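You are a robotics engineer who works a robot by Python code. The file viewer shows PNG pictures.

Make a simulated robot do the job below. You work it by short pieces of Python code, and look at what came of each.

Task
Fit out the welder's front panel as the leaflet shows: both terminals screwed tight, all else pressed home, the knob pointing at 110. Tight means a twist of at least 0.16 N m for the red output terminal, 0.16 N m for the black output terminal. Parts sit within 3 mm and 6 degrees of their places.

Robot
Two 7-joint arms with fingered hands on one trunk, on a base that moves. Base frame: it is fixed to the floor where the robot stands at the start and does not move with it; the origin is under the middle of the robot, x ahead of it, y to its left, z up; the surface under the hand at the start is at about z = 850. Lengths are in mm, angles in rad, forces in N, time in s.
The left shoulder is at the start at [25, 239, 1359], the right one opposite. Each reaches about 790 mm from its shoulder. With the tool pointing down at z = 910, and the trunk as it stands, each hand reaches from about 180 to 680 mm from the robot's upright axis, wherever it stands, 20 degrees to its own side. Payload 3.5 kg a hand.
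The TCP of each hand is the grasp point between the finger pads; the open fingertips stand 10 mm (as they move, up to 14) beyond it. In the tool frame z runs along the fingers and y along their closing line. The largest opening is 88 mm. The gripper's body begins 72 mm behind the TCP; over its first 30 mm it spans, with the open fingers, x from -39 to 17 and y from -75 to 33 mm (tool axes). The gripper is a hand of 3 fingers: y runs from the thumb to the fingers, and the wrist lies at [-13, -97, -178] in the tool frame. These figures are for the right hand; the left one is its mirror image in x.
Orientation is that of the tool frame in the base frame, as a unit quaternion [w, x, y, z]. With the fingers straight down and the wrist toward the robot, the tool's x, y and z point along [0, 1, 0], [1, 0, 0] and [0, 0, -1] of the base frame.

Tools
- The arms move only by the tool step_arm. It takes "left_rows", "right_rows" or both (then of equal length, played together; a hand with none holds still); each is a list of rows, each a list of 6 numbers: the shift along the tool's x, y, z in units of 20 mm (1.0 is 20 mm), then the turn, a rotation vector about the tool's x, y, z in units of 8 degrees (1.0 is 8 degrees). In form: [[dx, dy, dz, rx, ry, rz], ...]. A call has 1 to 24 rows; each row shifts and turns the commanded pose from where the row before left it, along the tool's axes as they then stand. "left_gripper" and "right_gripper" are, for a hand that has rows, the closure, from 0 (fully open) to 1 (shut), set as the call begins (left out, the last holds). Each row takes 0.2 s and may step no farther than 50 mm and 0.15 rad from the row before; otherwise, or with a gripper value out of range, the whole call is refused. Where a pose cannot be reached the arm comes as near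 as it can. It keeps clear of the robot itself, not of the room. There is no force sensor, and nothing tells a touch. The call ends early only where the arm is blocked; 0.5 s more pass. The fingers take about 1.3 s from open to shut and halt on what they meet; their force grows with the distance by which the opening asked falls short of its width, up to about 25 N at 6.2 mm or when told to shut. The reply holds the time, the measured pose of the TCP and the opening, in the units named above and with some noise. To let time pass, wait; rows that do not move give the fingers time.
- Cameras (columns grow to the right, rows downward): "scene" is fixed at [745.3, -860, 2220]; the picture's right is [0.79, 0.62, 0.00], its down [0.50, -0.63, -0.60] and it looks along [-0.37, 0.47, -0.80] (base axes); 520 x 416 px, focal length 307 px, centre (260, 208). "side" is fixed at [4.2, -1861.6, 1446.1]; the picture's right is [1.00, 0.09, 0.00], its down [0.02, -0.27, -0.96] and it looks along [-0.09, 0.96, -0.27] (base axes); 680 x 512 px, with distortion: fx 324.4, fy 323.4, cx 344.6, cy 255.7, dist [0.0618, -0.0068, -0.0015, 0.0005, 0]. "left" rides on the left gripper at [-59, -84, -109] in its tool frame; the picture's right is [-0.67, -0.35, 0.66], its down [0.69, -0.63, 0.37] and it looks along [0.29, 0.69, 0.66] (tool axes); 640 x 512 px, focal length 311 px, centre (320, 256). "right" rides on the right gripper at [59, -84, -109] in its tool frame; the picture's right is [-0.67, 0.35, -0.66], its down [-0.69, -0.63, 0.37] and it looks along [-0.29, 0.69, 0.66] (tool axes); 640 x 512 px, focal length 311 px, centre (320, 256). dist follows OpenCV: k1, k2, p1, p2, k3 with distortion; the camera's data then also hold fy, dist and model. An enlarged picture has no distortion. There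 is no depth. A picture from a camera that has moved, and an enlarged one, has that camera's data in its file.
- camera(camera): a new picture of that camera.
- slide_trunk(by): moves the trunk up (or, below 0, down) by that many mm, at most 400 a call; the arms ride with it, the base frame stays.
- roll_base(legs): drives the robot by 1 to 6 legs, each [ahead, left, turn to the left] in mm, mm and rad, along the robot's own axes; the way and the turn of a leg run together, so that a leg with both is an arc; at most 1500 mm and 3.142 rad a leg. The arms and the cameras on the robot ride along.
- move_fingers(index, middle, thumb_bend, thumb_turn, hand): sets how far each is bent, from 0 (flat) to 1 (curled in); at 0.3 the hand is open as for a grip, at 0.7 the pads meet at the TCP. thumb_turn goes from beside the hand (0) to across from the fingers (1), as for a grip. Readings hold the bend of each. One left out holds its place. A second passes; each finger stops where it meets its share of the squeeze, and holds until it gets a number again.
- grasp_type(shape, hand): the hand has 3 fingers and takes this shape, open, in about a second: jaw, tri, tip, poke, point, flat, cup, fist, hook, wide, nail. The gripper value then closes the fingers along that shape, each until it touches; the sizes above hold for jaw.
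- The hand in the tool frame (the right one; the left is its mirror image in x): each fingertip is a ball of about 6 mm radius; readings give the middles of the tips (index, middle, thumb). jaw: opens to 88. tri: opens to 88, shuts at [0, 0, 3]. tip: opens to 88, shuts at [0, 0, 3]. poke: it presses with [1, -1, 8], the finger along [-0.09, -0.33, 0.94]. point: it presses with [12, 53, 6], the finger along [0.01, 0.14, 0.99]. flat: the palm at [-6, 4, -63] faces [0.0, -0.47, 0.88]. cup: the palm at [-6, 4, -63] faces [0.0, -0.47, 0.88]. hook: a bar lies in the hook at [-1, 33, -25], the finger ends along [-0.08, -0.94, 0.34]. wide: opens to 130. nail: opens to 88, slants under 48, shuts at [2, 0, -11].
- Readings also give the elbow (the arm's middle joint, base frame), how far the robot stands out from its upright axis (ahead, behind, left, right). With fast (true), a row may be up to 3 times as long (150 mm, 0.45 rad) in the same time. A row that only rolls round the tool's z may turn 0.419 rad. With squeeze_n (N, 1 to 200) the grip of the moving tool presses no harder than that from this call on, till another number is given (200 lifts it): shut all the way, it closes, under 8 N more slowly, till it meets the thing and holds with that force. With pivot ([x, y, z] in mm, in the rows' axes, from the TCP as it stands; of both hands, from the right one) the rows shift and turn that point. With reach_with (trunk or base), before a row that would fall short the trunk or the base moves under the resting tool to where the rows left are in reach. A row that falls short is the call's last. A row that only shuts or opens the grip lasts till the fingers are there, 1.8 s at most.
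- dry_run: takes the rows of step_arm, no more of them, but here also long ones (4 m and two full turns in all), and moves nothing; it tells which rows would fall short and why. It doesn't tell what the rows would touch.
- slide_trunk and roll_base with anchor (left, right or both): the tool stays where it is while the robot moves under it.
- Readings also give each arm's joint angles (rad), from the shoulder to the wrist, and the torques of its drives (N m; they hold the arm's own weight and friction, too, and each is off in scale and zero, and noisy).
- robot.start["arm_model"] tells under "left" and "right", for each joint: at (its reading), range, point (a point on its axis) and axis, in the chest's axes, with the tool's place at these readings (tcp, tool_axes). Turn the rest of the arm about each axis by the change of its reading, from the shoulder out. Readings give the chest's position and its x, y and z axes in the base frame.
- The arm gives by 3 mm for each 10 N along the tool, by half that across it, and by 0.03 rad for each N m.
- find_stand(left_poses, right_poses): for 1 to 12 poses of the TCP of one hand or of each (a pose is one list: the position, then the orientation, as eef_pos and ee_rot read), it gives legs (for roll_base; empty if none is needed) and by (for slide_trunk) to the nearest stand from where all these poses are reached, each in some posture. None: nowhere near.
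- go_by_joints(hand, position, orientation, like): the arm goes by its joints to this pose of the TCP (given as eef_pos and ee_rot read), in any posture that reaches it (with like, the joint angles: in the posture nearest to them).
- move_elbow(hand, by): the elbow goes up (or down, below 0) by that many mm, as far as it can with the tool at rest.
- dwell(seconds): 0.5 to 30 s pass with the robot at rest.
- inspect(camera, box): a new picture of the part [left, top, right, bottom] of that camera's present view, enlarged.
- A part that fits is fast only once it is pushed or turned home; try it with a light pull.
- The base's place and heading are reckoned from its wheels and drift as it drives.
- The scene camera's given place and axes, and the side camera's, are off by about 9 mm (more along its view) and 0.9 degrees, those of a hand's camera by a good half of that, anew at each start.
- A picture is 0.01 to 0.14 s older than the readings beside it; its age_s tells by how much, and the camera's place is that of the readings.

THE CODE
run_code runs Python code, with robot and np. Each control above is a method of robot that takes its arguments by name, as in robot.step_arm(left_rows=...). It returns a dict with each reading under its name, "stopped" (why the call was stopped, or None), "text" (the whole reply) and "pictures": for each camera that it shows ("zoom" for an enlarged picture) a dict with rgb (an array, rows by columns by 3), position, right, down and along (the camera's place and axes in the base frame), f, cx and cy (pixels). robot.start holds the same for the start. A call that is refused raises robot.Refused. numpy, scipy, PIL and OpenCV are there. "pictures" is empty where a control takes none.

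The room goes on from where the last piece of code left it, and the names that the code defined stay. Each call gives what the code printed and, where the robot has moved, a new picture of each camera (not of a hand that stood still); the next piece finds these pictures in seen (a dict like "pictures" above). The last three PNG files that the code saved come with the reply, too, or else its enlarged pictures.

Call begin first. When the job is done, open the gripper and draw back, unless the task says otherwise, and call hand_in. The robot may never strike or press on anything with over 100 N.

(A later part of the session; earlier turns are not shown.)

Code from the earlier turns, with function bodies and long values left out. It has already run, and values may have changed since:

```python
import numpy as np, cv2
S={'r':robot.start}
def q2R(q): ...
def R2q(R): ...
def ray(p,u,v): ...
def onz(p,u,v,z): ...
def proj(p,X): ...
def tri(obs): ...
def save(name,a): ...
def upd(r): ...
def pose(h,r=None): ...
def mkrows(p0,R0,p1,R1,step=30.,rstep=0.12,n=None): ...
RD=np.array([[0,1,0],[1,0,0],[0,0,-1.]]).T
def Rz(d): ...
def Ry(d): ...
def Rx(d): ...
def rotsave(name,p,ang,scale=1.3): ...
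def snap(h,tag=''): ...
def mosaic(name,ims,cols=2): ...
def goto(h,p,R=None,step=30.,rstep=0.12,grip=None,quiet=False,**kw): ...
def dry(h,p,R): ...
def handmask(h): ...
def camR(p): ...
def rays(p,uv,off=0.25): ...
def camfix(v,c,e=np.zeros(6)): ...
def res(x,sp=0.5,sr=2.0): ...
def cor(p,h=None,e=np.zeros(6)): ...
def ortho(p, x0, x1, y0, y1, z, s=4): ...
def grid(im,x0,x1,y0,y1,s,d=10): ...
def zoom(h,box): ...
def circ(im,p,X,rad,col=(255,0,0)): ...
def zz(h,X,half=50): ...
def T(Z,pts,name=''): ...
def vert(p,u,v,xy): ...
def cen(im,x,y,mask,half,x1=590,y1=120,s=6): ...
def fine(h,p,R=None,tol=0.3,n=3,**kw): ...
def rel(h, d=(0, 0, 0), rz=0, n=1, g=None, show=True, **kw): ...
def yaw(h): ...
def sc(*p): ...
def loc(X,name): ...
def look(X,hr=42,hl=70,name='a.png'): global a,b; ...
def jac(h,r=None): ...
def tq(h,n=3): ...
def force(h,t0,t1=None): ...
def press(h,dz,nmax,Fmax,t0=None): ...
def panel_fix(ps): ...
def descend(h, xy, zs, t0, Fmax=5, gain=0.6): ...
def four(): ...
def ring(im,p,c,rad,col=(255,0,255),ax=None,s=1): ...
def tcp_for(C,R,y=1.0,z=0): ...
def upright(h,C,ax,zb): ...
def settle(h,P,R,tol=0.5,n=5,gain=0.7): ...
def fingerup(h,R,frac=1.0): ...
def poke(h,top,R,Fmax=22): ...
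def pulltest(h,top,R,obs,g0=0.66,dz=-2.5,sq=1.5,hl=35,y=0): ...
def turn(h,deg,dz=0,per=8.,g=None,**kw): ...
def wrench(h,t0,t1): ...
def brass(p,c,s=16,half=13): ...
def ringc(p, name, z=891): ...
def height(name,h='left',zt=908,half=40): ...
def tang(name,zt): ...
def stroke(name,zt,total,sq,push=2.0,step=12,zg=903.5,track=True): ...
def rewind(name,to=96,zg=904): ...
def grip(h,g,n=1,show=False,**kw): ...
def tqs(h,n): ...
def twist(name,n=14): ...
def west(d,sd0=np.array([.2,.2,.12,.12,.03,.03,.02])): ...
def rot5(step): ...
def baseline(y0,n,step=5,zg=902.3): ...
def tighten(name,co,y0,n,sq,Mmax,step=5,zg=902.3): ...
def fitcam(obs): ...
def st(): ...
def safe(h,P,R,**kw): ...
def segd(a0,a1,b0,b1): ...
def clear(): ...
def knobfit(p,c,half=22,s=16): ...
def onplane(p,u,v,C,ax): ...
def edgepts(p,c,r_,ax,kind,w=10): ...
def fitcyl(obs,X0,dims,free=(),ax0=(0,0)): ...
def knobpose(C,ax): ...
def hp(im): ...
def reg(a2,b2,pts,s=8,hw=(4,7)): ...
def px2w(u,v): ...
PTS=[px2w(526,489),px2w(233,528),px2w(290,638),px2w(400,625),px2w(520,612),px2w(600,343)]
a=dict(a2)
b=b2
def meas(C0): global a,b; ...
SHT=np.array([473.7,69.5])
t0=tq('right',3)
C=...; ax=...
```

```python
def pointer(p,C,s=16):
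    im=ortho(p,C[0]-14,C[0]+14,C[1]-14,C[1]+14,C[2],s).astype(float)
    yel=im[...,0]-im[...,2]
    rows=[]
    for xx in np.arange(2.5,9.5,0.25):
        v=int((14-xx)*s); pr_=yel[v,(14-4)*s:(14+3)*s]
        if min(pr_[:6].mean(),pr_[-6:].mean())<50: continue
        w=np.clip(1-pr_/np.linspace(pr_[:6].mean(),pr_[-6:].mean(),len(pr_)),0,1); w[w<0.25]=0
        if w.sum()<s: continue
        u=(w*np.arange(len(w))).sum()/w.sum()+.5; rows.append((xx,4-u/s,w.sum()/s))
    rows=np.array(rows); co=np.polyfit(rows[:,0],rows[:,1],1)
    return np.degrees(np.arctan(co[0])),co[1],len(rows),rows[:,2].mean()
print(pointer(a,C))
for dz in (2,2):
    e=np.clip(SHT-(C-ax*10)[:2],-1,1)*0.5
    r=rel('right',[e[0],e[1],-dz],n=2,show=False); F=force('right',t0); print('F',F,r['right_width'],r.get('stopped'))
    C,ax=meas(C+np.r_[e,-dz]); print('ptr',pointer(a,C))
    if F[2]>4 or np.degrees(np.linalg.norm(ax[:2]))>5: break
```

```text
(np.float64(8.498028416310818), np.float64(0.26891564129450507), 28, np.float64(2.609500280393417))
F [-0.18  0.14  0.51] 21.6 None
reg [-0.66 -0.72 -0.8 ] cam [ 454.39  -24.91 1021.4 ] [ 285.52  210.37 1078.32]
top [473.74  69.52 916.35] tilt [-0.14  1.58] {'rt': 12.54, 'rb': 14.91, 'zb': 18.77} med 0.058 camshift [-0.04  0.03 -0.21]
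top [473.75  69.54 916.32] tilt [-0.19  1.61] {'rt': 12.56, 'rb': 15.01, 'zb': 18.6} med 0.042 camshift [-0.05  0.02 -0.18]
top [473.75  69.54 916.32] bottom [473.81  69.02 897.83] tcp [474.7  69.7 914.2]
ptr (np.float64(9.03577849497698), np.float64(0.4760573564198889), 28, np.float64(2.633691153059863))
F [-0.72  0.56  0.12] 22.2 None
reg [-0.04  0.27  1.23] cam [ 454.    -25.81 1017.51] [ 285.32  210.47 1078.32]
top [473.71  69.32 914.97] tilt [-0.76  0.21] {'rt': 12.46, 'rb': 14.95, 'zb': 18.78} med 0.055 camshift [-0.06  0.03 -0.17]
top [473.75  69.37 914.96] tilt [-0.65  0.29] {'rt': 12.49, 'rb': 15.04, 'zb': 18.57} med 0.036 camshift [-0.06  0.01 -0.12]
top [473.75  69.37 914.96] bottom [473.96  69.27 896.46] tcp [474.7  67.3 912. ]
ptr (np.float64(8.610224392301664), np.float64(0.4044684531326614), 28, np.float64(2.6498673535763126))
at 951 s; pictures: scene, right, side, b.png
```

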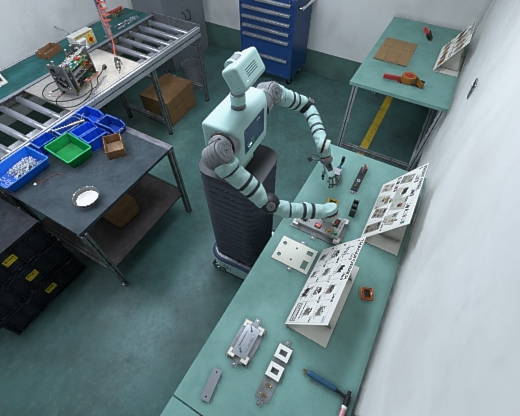

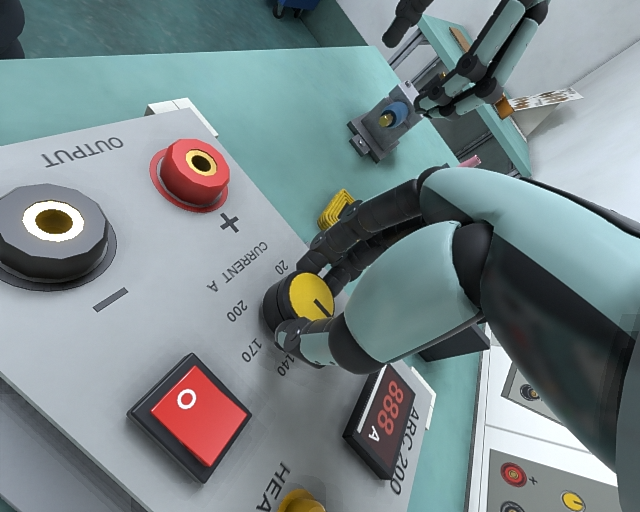

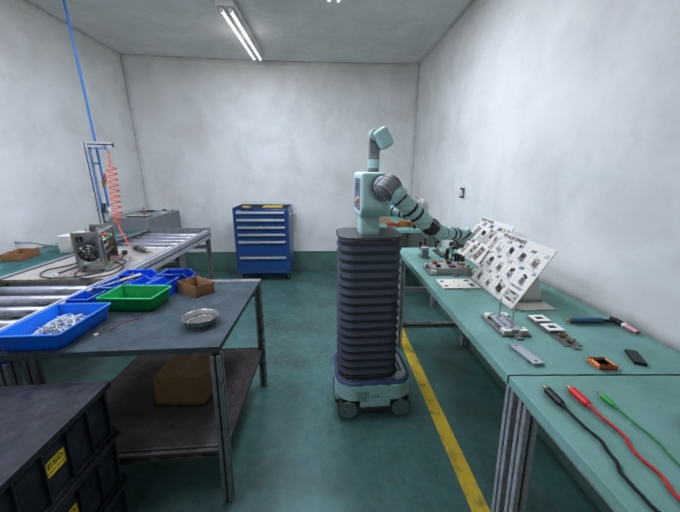

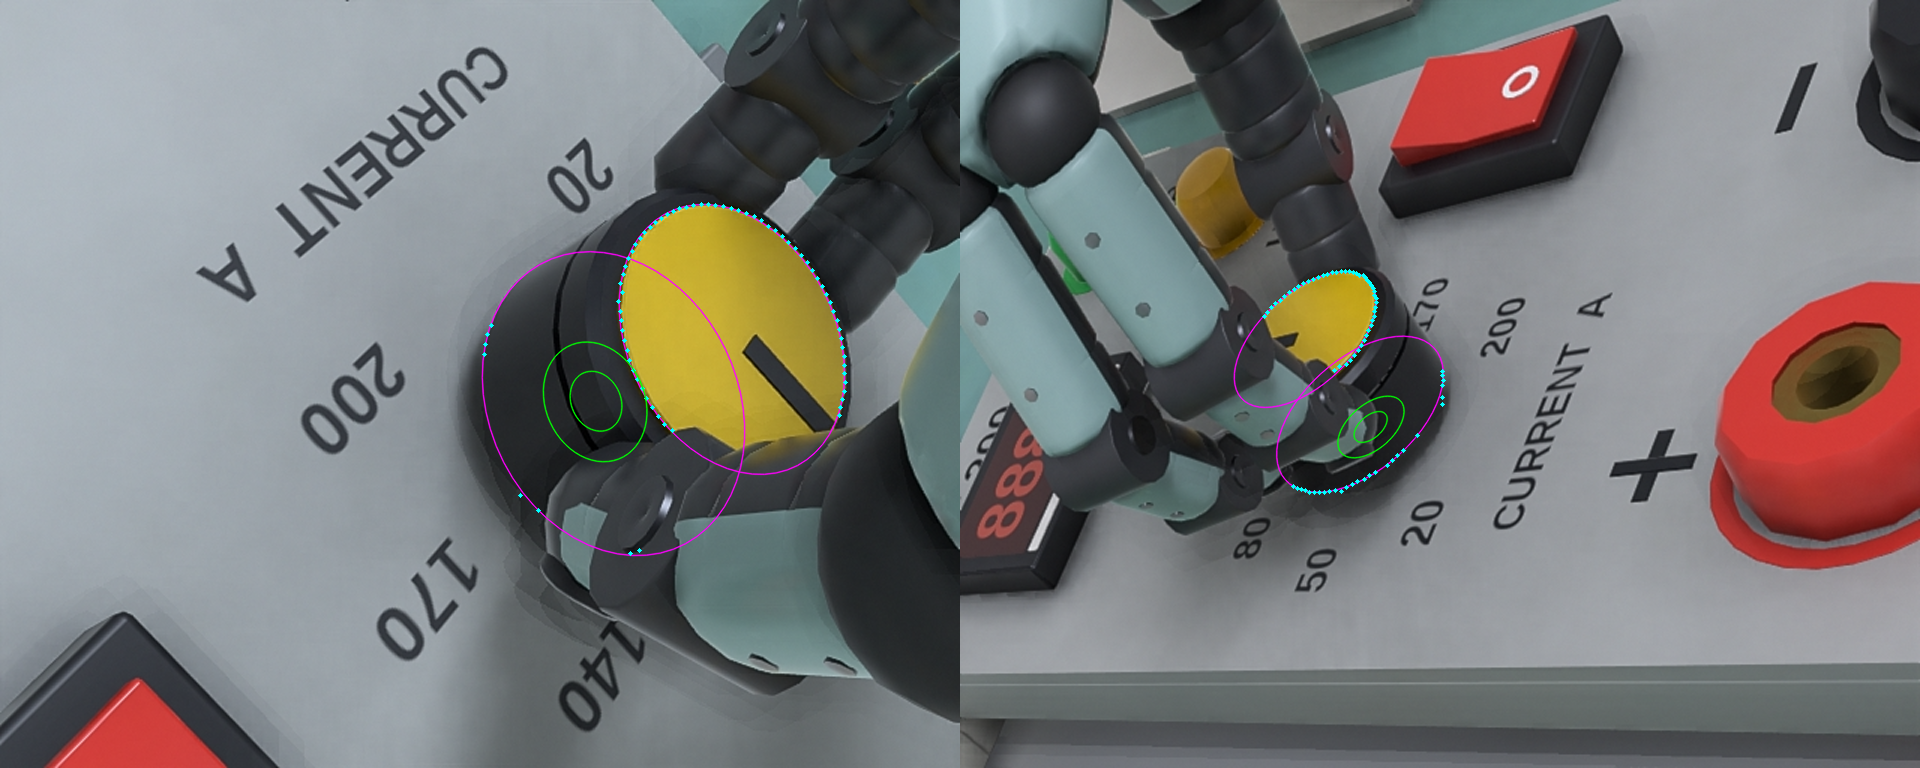

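```python
turn('right',1.5)
for dz in (1.5,1.5,1.5):
    r=rel('right',[0,0,-dz],n=2,show=False); F=force('right',t0); print('F',F,r['right_width'],r.get('stopped'))
    C,ax=meas(C+np.r_[0,0,-dz*0.6]); print('ptr',pointer(a,C))
    if F[2]>3 or np.degrees(np.linalg.norm(ax[:2]))>5: break
```

```text
turn 1.5 -> [474.5  67.3 911.5] yaw 105.4 tilt [-3.25  0.14] w 22.2 tips [  8.   16.4  -6.4  16.5   0.2 -19.1]
F [-0.04  1.7   0.27] 22.3 None
reg [ 1.36 -0.05  0.47] cam [ 449.95  -25.17 1017.5 ] [ 285.52  210.37 1078.32]
top [473.32  69.09 914.08] tilt [-1.7  -0.21] {'rt': 12.48, 'rb': 14.86, 'zb': 19.0} med 0.049 camshift [-0.14 -0.05 -0.02]
top [473.36  69.05 914.05] tilt [-1.68 -0.25] {'rt': 12.46, 'rb': 14.93, 'zb': 18.79} med 0.032 camshift [-0.07  0.   -0.16]
top [473.36  69.05 914.05] bottom [473.91  69.13 895.56] tcp [475.1  69.1 911.1]
ptr (np.float64(8.003812983384), np.float64(0.4494294322357724), 28, np.float64(2.6561464621757858))
F [ 0.05 -0.01  0.31] 22.3 None
reg [ 0.26 -0.74  0.06] cam [ 450.56  -24.07 1016.2 ] [ 285.52  210.27 1078.32]
top [473.03  69.28 912.31] tilt [-1.76  0.02] {'rt': 12.47, 'rb': 14.91, 'zb': 18.85} med 0.047 camshift [-0.04  0.04 -0.19]
top [473.05  69.3  912.29] tilt [-1.68  0.09] {'rt': 12.49, 'rb': 15.02, 'zb': 18.58} med 0.027 camshift [-0.05  0.01 -0.16]
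top [473.05  69.3  912.29] bottom [473.59  69.27 893.79] tcp [474.3  68.4 909.4]
ptr (np.float64(7.863537017362417), np.float64(0.4387782666079992), 28, np.float64(2.6550521587374862))
F [1.67 1.18 1.1 ] 22.1 None
reg [-0.08 -0.48 -0.57] cam [ 451.15  -24.05 1015.4 ] [ 285.42  210.27 1078.32]
top [472.87  69.43 911.11] tilt [-1.54  0.55] {'rt': 12.43, 'rb': 15.03, 'zb': 18.63} med 0.046 camshift [ 0.02  0.1  -0.35]
top [472.85  69.46 911.14] tilt [-1.48  0.48] {'rt': 12.44, 'rb': 15.02, 'zb': 18.66} med 0.026 camshift [-0.01  0.05 -0.22]
top [472.85  69.46 911.14] bottom [473.33  69.31 892.65] tcp [474.4  69.7 906.9]
ptr (np.float64(5.3817910579432775), np.float64(0.44894894426110105), 28, np.float64(2.609039108045404))
at 953 s; pictures: scene, right, side, b.png
```

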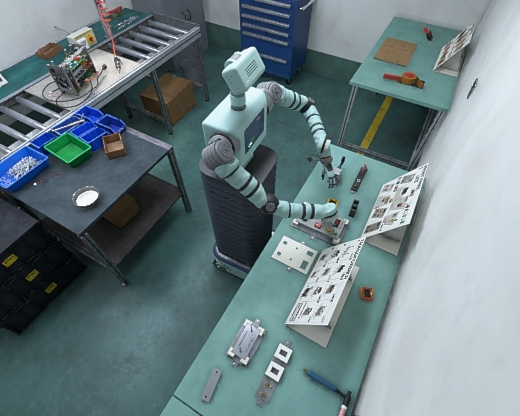

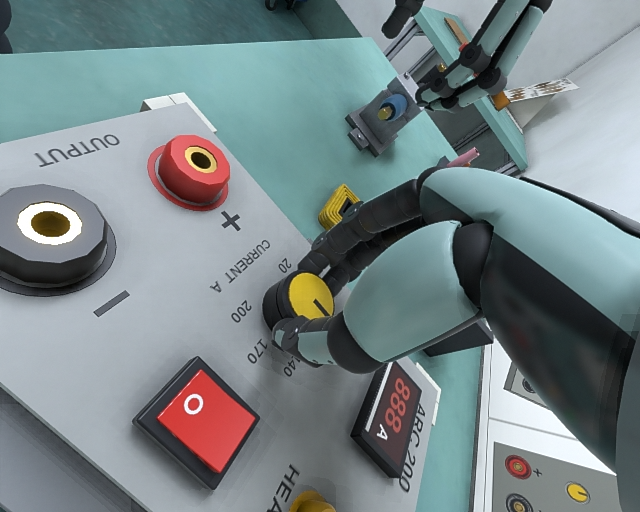

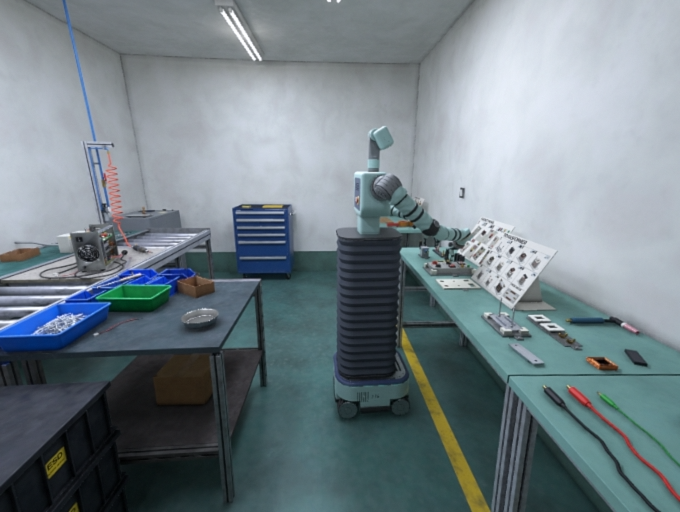

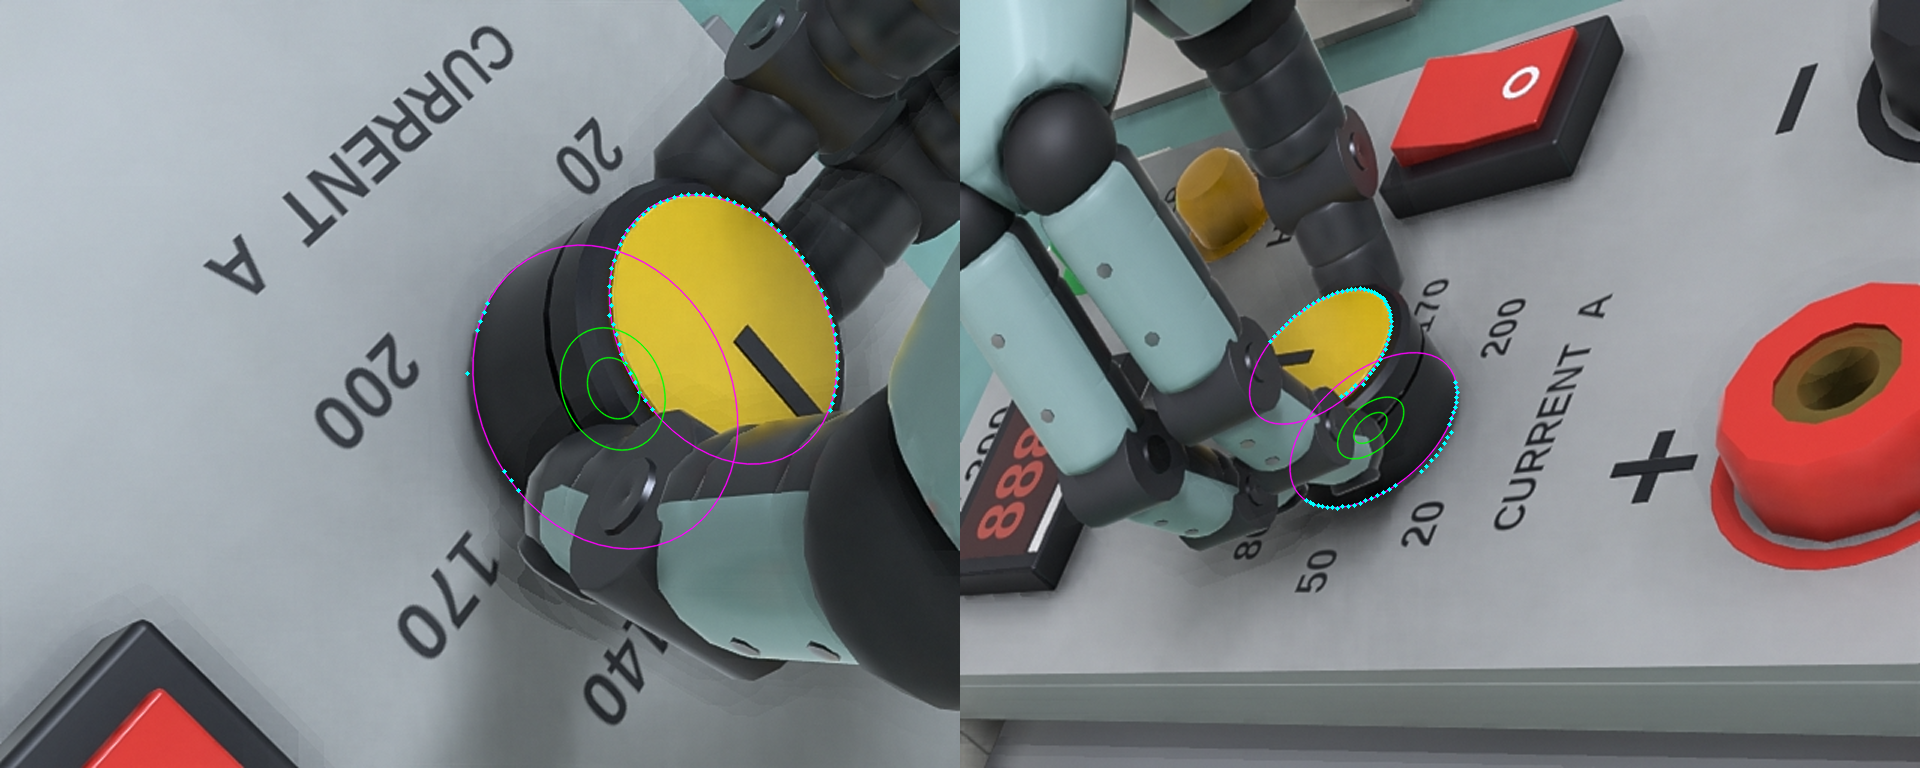

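```python
grip('right',0.52,n=4,show=True,squeeze_n=200)
rel('right',[0,0,22],n=3); rel('right',[0,0,25],n=2)
upd(robot.dwell(seconds=0.5))
C,ax=meas(np.array([473.5,69.4,911.])); print('ptr',pointer(a,C),pointer(b,C)); print(knobfit(a,C),knobfit(b,C))
oa=ortho(a,430,520,25,115,891,8); ob=ortho(b,430,520,25,115,891,8)
mosaic('c.png',[oa,ob])
```

```text
grip 0.52 w 42.0 [[6.6, 27.0, 3.0], [-7.0, 27.7, 2.9], [-0.5, -28.1, 3.5]] [473.6, 69.5, 908.1]
right [474.   68.5 930.2] yaw 105.5 tilt [-3.26  0.13] w 42.0 tq [9.41, 0.58, 2.28, 2.64, 0.36, 0.12, -0.02]
right [472.6  69.2 954.6] yaw 105.37 tilt [-3.25  0.14] w 42.0 tq [9.62, 1.05, 2.57, 3.06, 0.41, 0.14, -0.02]
reg [ 0.3  -0.22 -0.31] cam [ 450.65  -24.87 1062.29] [ 285.42  210.17 1078.42]
top [473.1   69.43 911.01] tilt [-0.94  0.5 ] {'rt': 12.56, 'rb': 14.24, 'zb': 20.59} med 0.054 camshift [-0.14 -0.05  0.02]
top [473.14  69.39 910.98] tilt [-0.97  0.45] {'rt': 12.56, 'rb': 14.21, 'zb': 20.62} med 0.041 camshift [-0.09 -0.02 -0.13]
top [473.14  69.39 910.98] bottom [473.45  69.25 892.48] tcp [472.5  69.3 955.1]
ptr (np.float64(5.686053787589977), np.float64(0.3726000238111203), 28, np.float64(2.512398197579492)) (np.float64(5.465533337106095), np.float64(-0.5945404734481989), 28, np.float64(2.465242333591654))
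(array([473.24,  69.46, 910.98]), np.float64(12.643330727587935), np.float64(2.9983236690376414), np.float64(-10.072116139379165)) (array([473.06,  69.28, 910.98]), np.float64(12.977936673607822), np.float64(1.7391674364496912), np.float64(5.366199332694166))
at 958 s; pictures: scene, right, side, b.png, c.png
```

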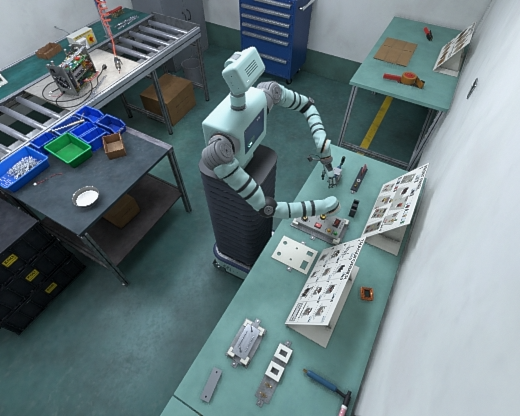

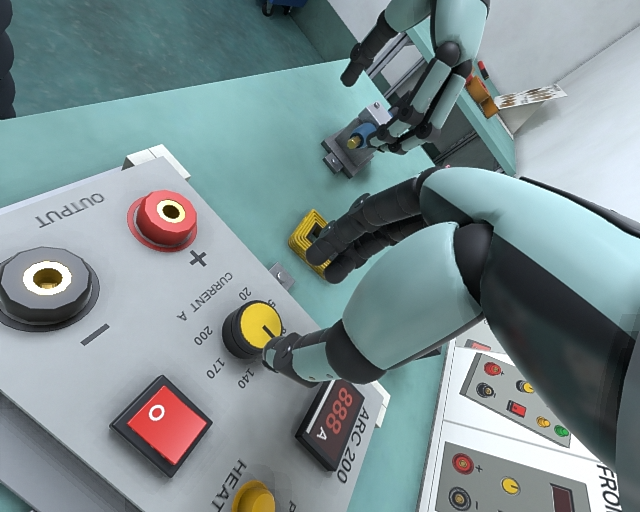

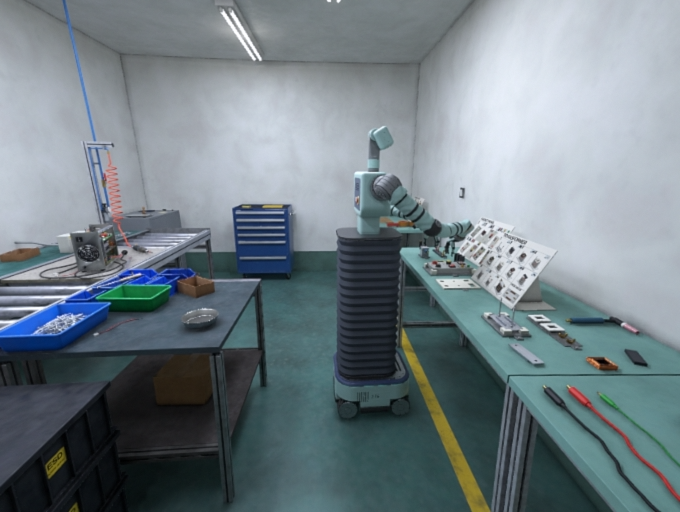

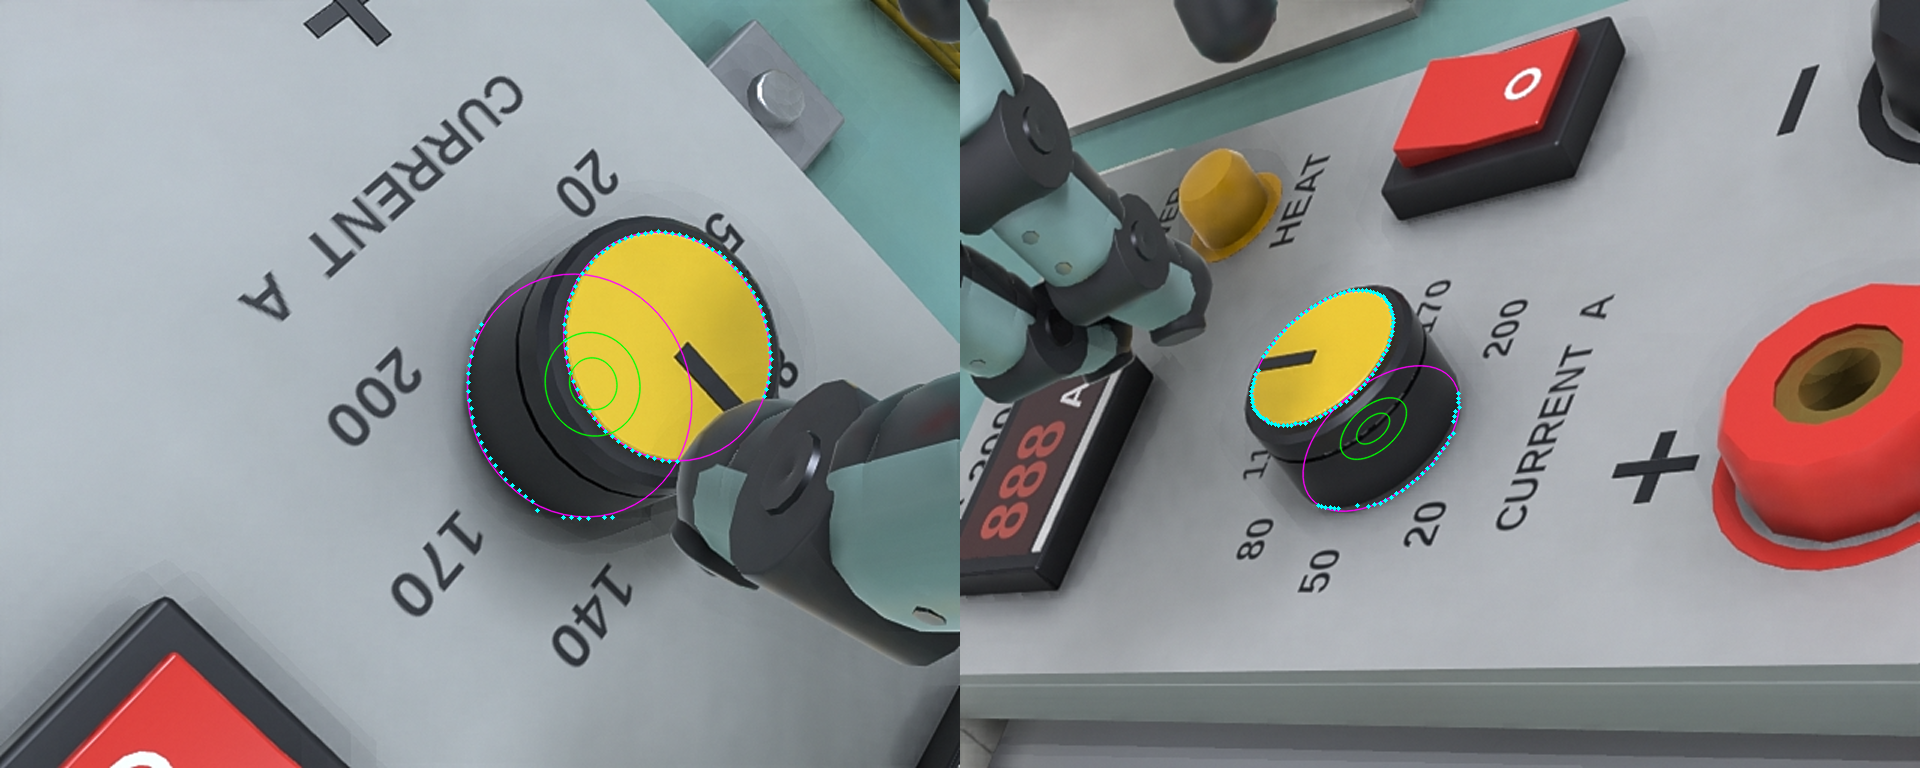

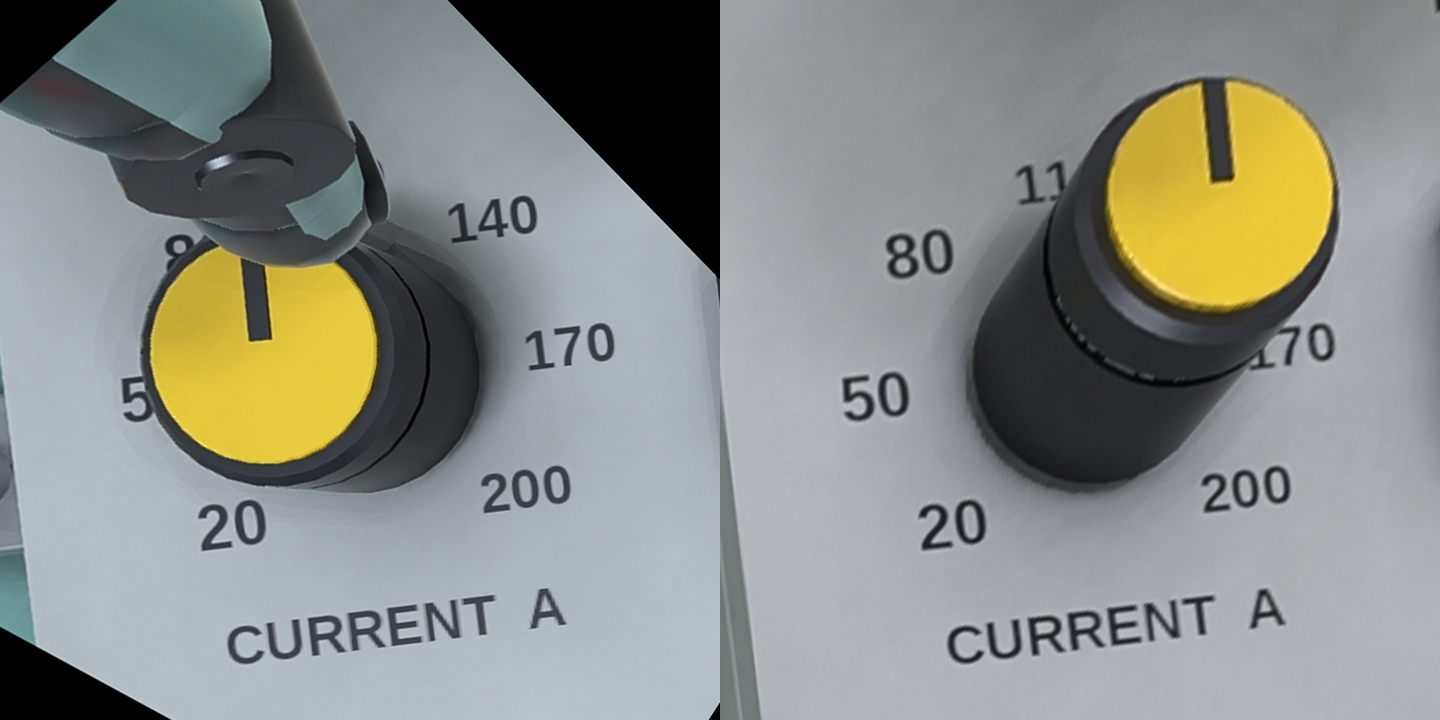

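```python
KT=np.array([473.4,69.4,911.0])
b_before=b
Rp=fingerup('right',Rz(20)@RD)
rel('right',[0,0,20],n=2)
safe('right',np.array([470,69,975.]),Rp)
upd(robot.grasp_type(shape='poke',hand='right')); r=upd(robot.dwell(seconds=1.0))
print(r['right_fingertips'],pose('right'))
tip=np.array(r['right_fingertips'][0])
goto('right',KT+[0,0,22]-Rp@tip,Rp,step=10,quiet=True)
look(KT,60,60)
p,Rn=pose('right'); print([p+Rn@np.array(t) for t in S['r']['right_fingertips']])
```

```text
right [473.9  68.7 974.1] yaw 105.37 tilt [-3.25  0.14] w 42.0 tq [9.32, 1.66, 2.66, 3.07, 0.37, 0.16, -0.02]
right at [469.7  69.6 976.2] err [-0.3  0.6  1.2] roterr [ 0.01  0.03 -0.47] w 42.0
   elbow [173.1, -237.5, 1070.4] q [0.271, 0.105, -0.689, 1.695, 0.014, -1.154, 1.091] chest [-11.1, -18.2, 1353.2]
[[2.7, 1.0, 2.2], [-7.9, -3.1, -40.1], [4.9, -2.9, -34.9]] (array([470. ,  69.3, 976.1]), array([[-0.35,  0.89,  0.28],
       [ 0.93,  0.31,  0.2 ],
       [ 0.09,  0.33, -0.94]]))
[array([473.91,  69.3 , 933.64]), array([461.56,  50.47, 971.02]), array([458.69,  63.48, 967.36])]
at 965 s; pictures: scene, right, side, a.png
```

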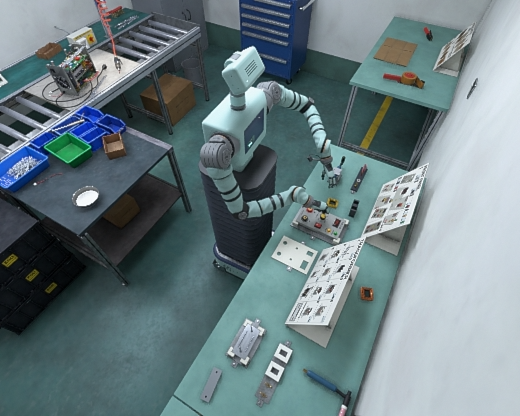

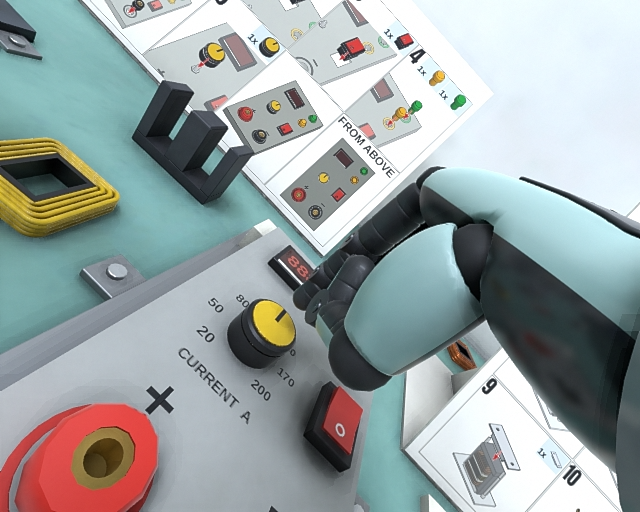

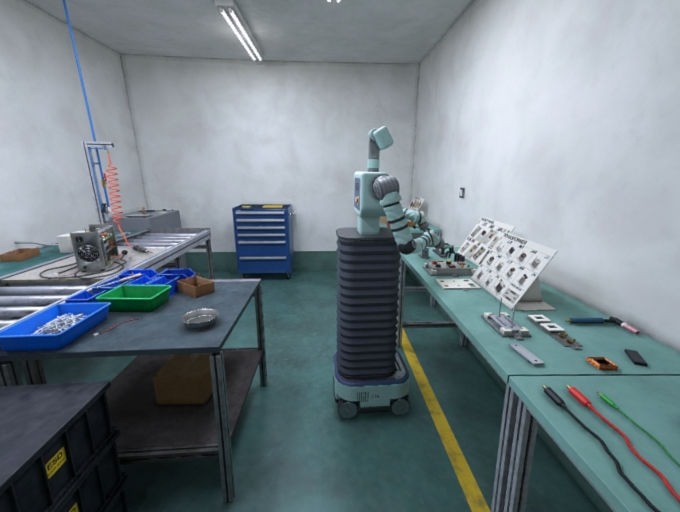

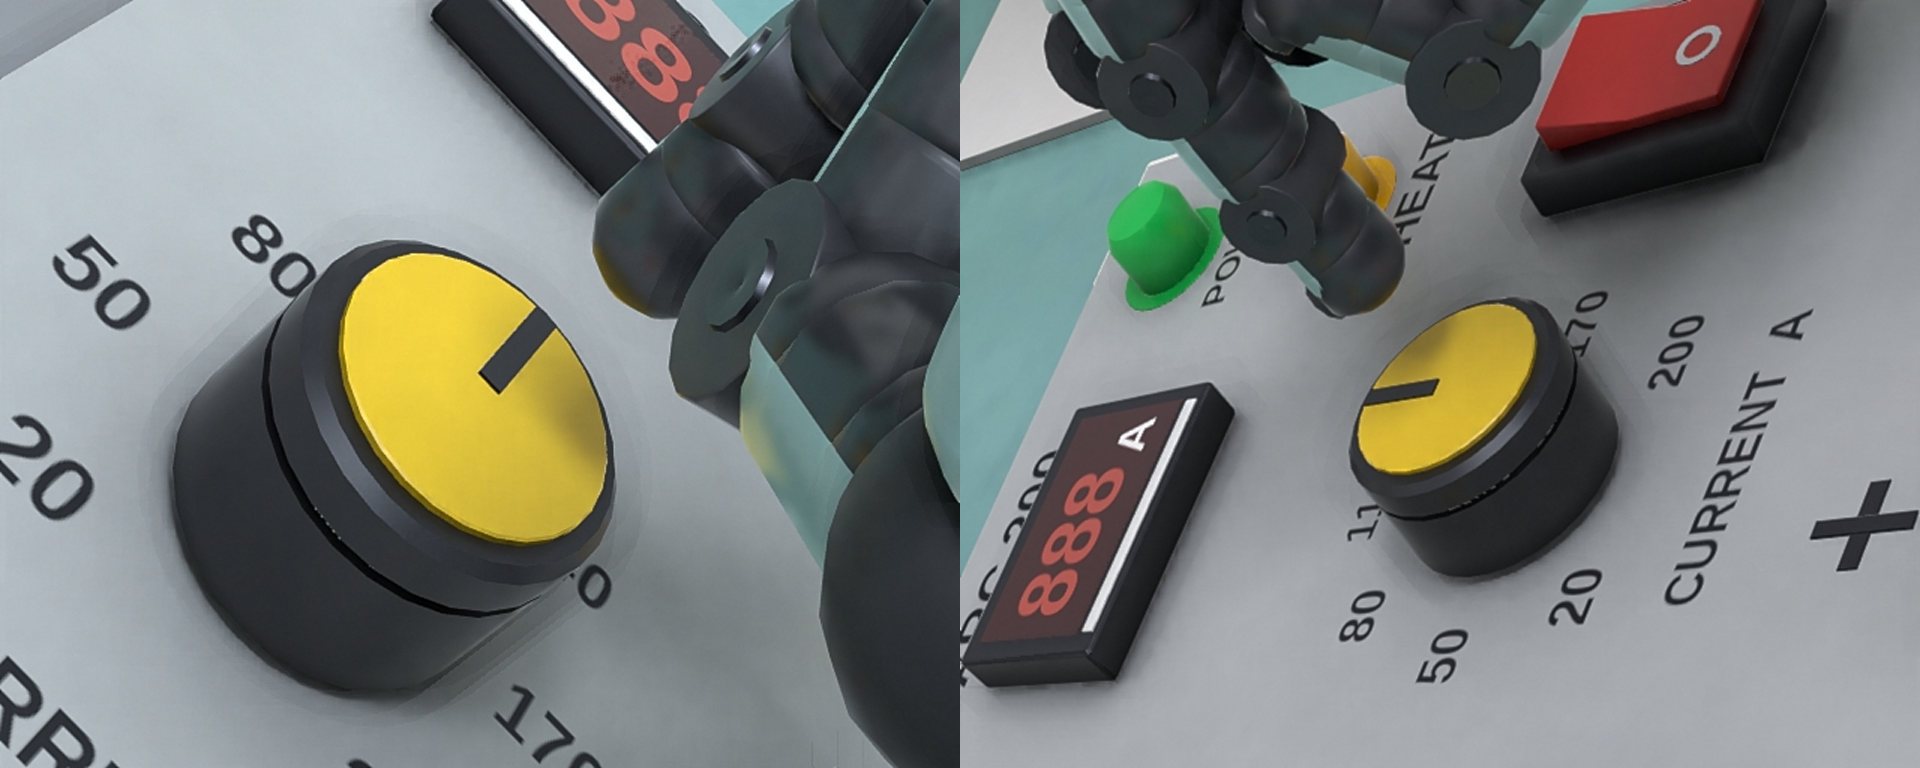

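```python
poke('right',KT,Rp,Fmax=26)
r=upd(robot.dwell(seconds=1.0))
look(KT,60,60)
rel('right',[0,0,15],n=3); rel('right',[0,0,25],n=2)
upd(robot.dwell(seconds=0.5))
C,ax=meas(np.array([473.5,69.4,910.7])); print('ptr',pointer(a,C),pointer(b,C)); print(knobfit(a,C),knobfit(b,C))
```

```text
settled [471.6  67.1 924. ] err [-0.7   0.3   0.53] [ 0.05 -0.07 -0.06]
ball [0.1  0.5  8.04] F [ 0.8   0.58 -0.61]
ball [ 0.   -0.3   7.64] F [ 0.44  0.1  -0.08]
ball [ 0.   -0.2   5.64] F [-1.08 -0.79  1.  ]
ball [1.01 1.62 3.39] F [1.79 1.74 0.64]
ball [-0.25  1.5   2.88] F [3.4  2.45 5.08]
right [471.9  66.8 929.1] yaw 19.02 tilt [16.17 11.27] w 0.0 tq [5.82, -2.13, 1.55, 3.48, -0.23, 0.22, -0.05]
right [472.3  67.5 952.8] yaw 19.02 tilt [16.17 11.27] w 0.0 tq [5.93, -2.0, 1.63, 3.36, -0.26, 0.25, -0.04]
reg [ 2.34 -0.2   0.51] cam [ 347.93   70.56 1029.73] [ 285.42  210.17 1078.42]
top [473.44  69.58 911.22] tilt [-1.3   0.65] {'rt': 12.49, 'rb': 14.54, 'zb': 20.49} med 0.048 camshift [-0.05  0.03  0.01]
top [473.36  69.64 911.3 ] tilt [-1.28  0.61] {'rt': 12.49, 'rb': 14.34, 'zb': 20.7} med 0.035 camshift [ 0.02  0.08 -0.05]
top [473.36  69.64 911.3 ] bottom [473.77  69.44 892.8 ] tcp [472.4  67.5 952.7]
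ptr (np.float64(5.192175235058306), np.float64(-0.15733912072964487), 28, np.float64(2.3850658155541473)) (np.float64(5.2113905514774785), np.float64(-0.5948766548451703), 28, np.float64(2.4710383909441083))
(array([473.44,  69.59, 911.3 ]), np.float64(12.72314984441767), np.float64(4.432551233959343), np.float64(5.400327481433232)) (array([473.3 ,  69.56, 911.3 ]), np.float64(12.930263288438875), np.float64(1.08215975026717), np.float64(5.069924670735914))
at 977 s; pictures: scene, right, side, a.png, b.png
```

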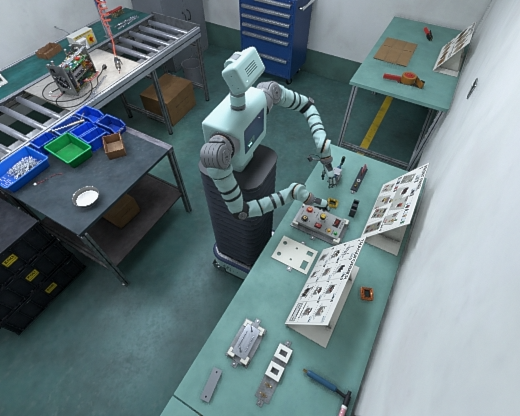

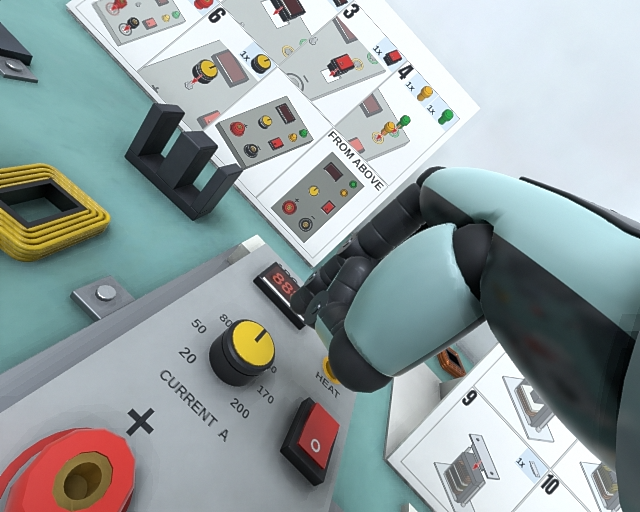

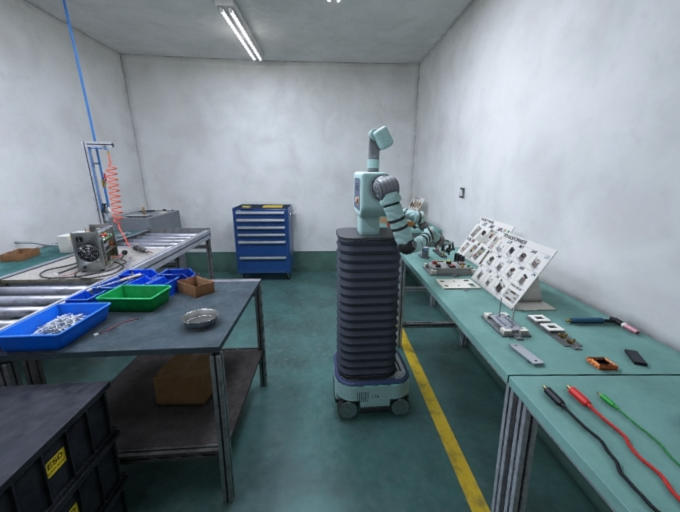

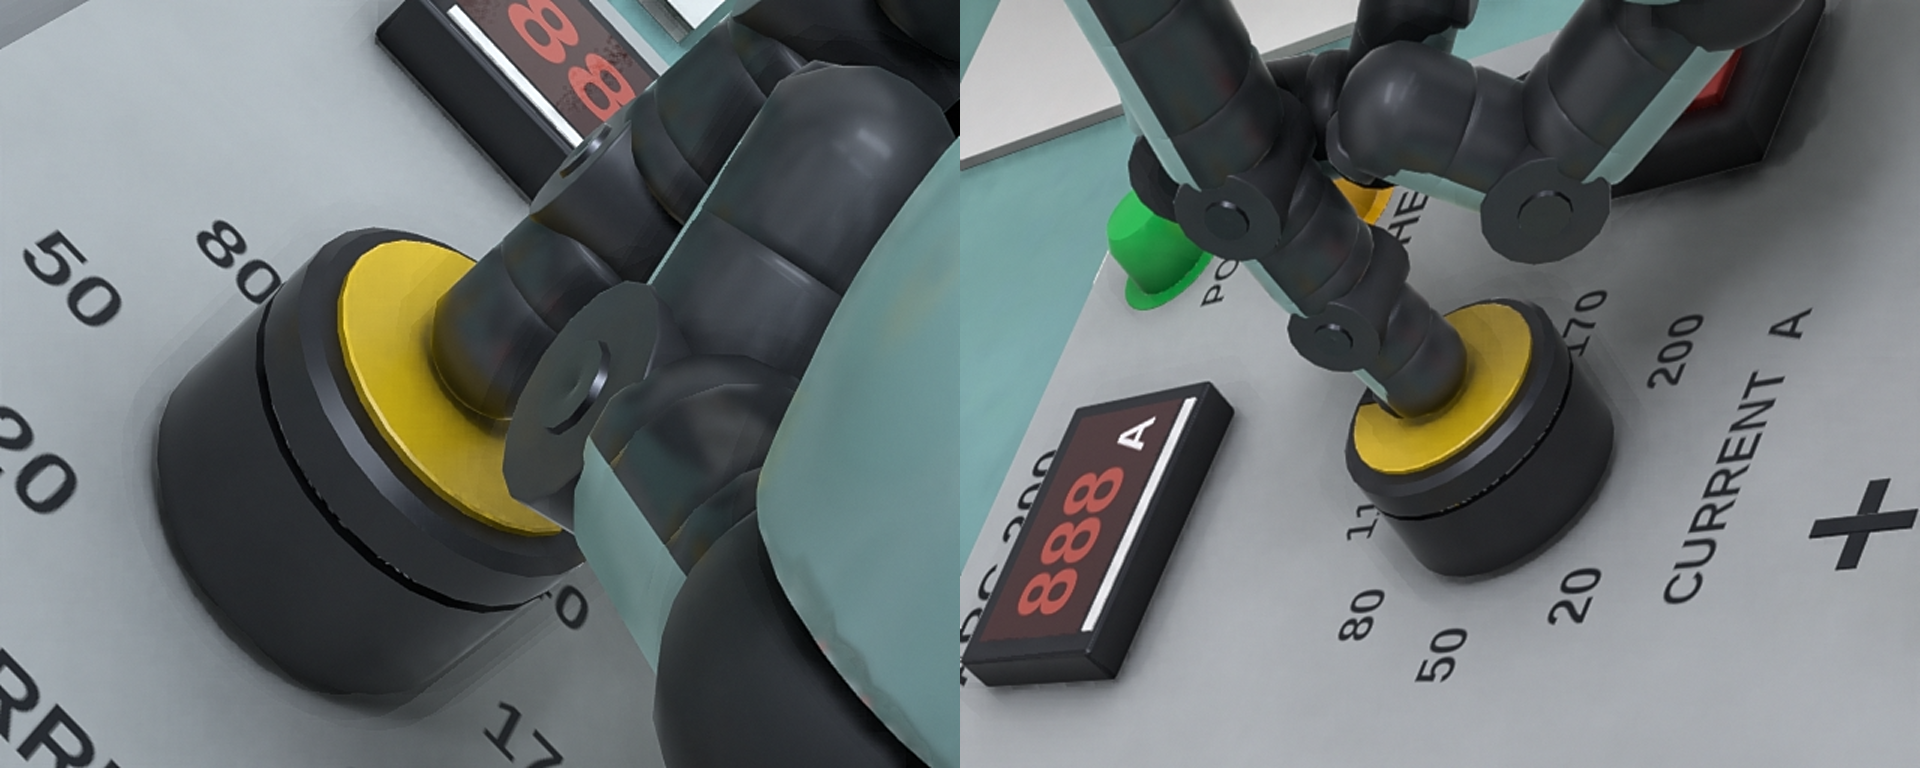

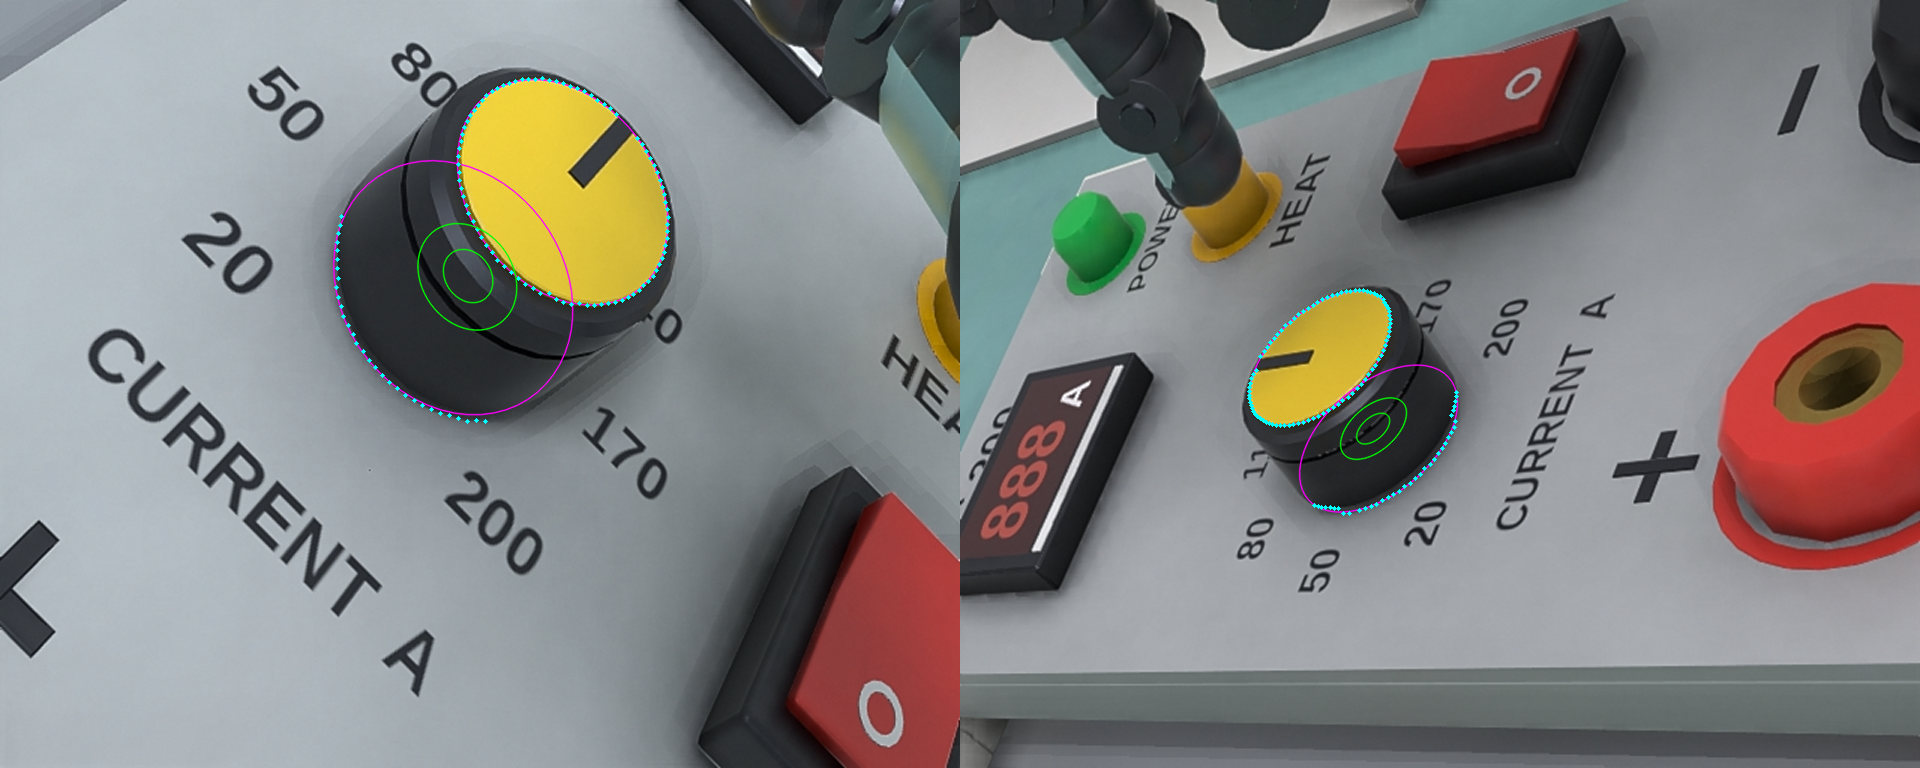

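```python
poke('right',KT+[0,0,-3.5],Rp,Fmax=26)
r=upd(robot.dwell(seconds=1.0))
look(KT,60,60)
rel('right',[0,0,15],n=3); rel('right',[0,0,30],n=2)
upd(robot.dwell(seconds=0.5))
C,ax=meas(np.array([473.5,69.4,910.7])); print('ptr',pointer(a,C),pointer(b,C)); print(knobfit(a,C),knobfit(b,C))
```

```text
settled [478.   67.5 920.7] err [1.61 0.25 0.38] [ 0.05 -0.07 -0.06]
ball [ 0.32  1.06 10.57] F [-0.26 -0.41  0.33]
ball [ 0.52 -1.05  8.77] F [0.33 0.46 0.24]
ball [ 1.36 -1.    7.37] F [-1.69 -0.7   3.79]
ball [ 2.48 -0.82  6.78] F [-1.04  0.23  4.72]
ball [3.67 0.55 8.02] F [-0.89  0.23  7.93]
ball [3.17 0.05 7.11] F [-0.36 -0.59 12.37]
ball [4.01 0.89 5.18] F [ 2.53  1.16 13.07]
ball [2.37 0.81 6.95] F [ 4.07  1.14 16.78]
ball [2.77 1.94 6.81] F [ 4.97  1.91 17.62]
ball [2.43 0.66 6.18] F [ 4.28  2.91 20.1 ]
ball [2.85 0.67 6.51] F [ 1.83  1.01 25.1 ]
ball [2.95 0.77 6.51] F [ 3.12  1.16 27.77]
right [476.8  69.8 917.3] yaw 19.02 tilt [16.02 11.25] w 0.0 tq [4.35, -0.7, 1.18, 0.96, 0.24, -0.29, -0.13]
right [478.5  67.3 941.1] yaw 19.12 tilt [15.88 11.07] w 0.0 tq [6.03, -1.96, 1.68, 3.3, -0.22, 0.27, -0.04]
reg [ 0.31  1.1  -0.17] cam [ 355.03   71.65 1017.24] [ 284.92  211.47 1077.83]
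top [473.    71.63 911.09] tilt [-1.46  0.87] {'rt': 12.45, 'rb': 14.55, 'zb': 20.39} med 0.055 camshift [-0.12 -0.05  0.13]
top [472.92  71.68 911.15] tilt [-1.5   0.74] {'rt': 12.45, 'rb': 14.31, 'zb': 20.63} med 0.035 camshift [-0.04  0.02  0.03]
top [472.92  71.68 911.15] bottom [473.41  71.44 892.66] tcp [478.7  67.4 941. ]
ptr (np.float64(5.237544135838632), np.float64(-0.09773688314643413), 28, np.float64(2.3844746833325927)) (np.float64(5.099960706252712), np.float64(-0.5962581107322384), 28, np.float64(2.4588156138715256))
(array([472.99,  71.68, 911.15]), np.float64(12.70592397296095), np.float64(4.515368574928362), np.float64(5.385309725480218)) (array([472.93,  71.66, 911.15]), np.float64(12.848771018514558), np.float64(0.45371654527095234), np.float64(4.950104149627145))
at 993 s; pictures: scene, right, side, a.png, b.png
```

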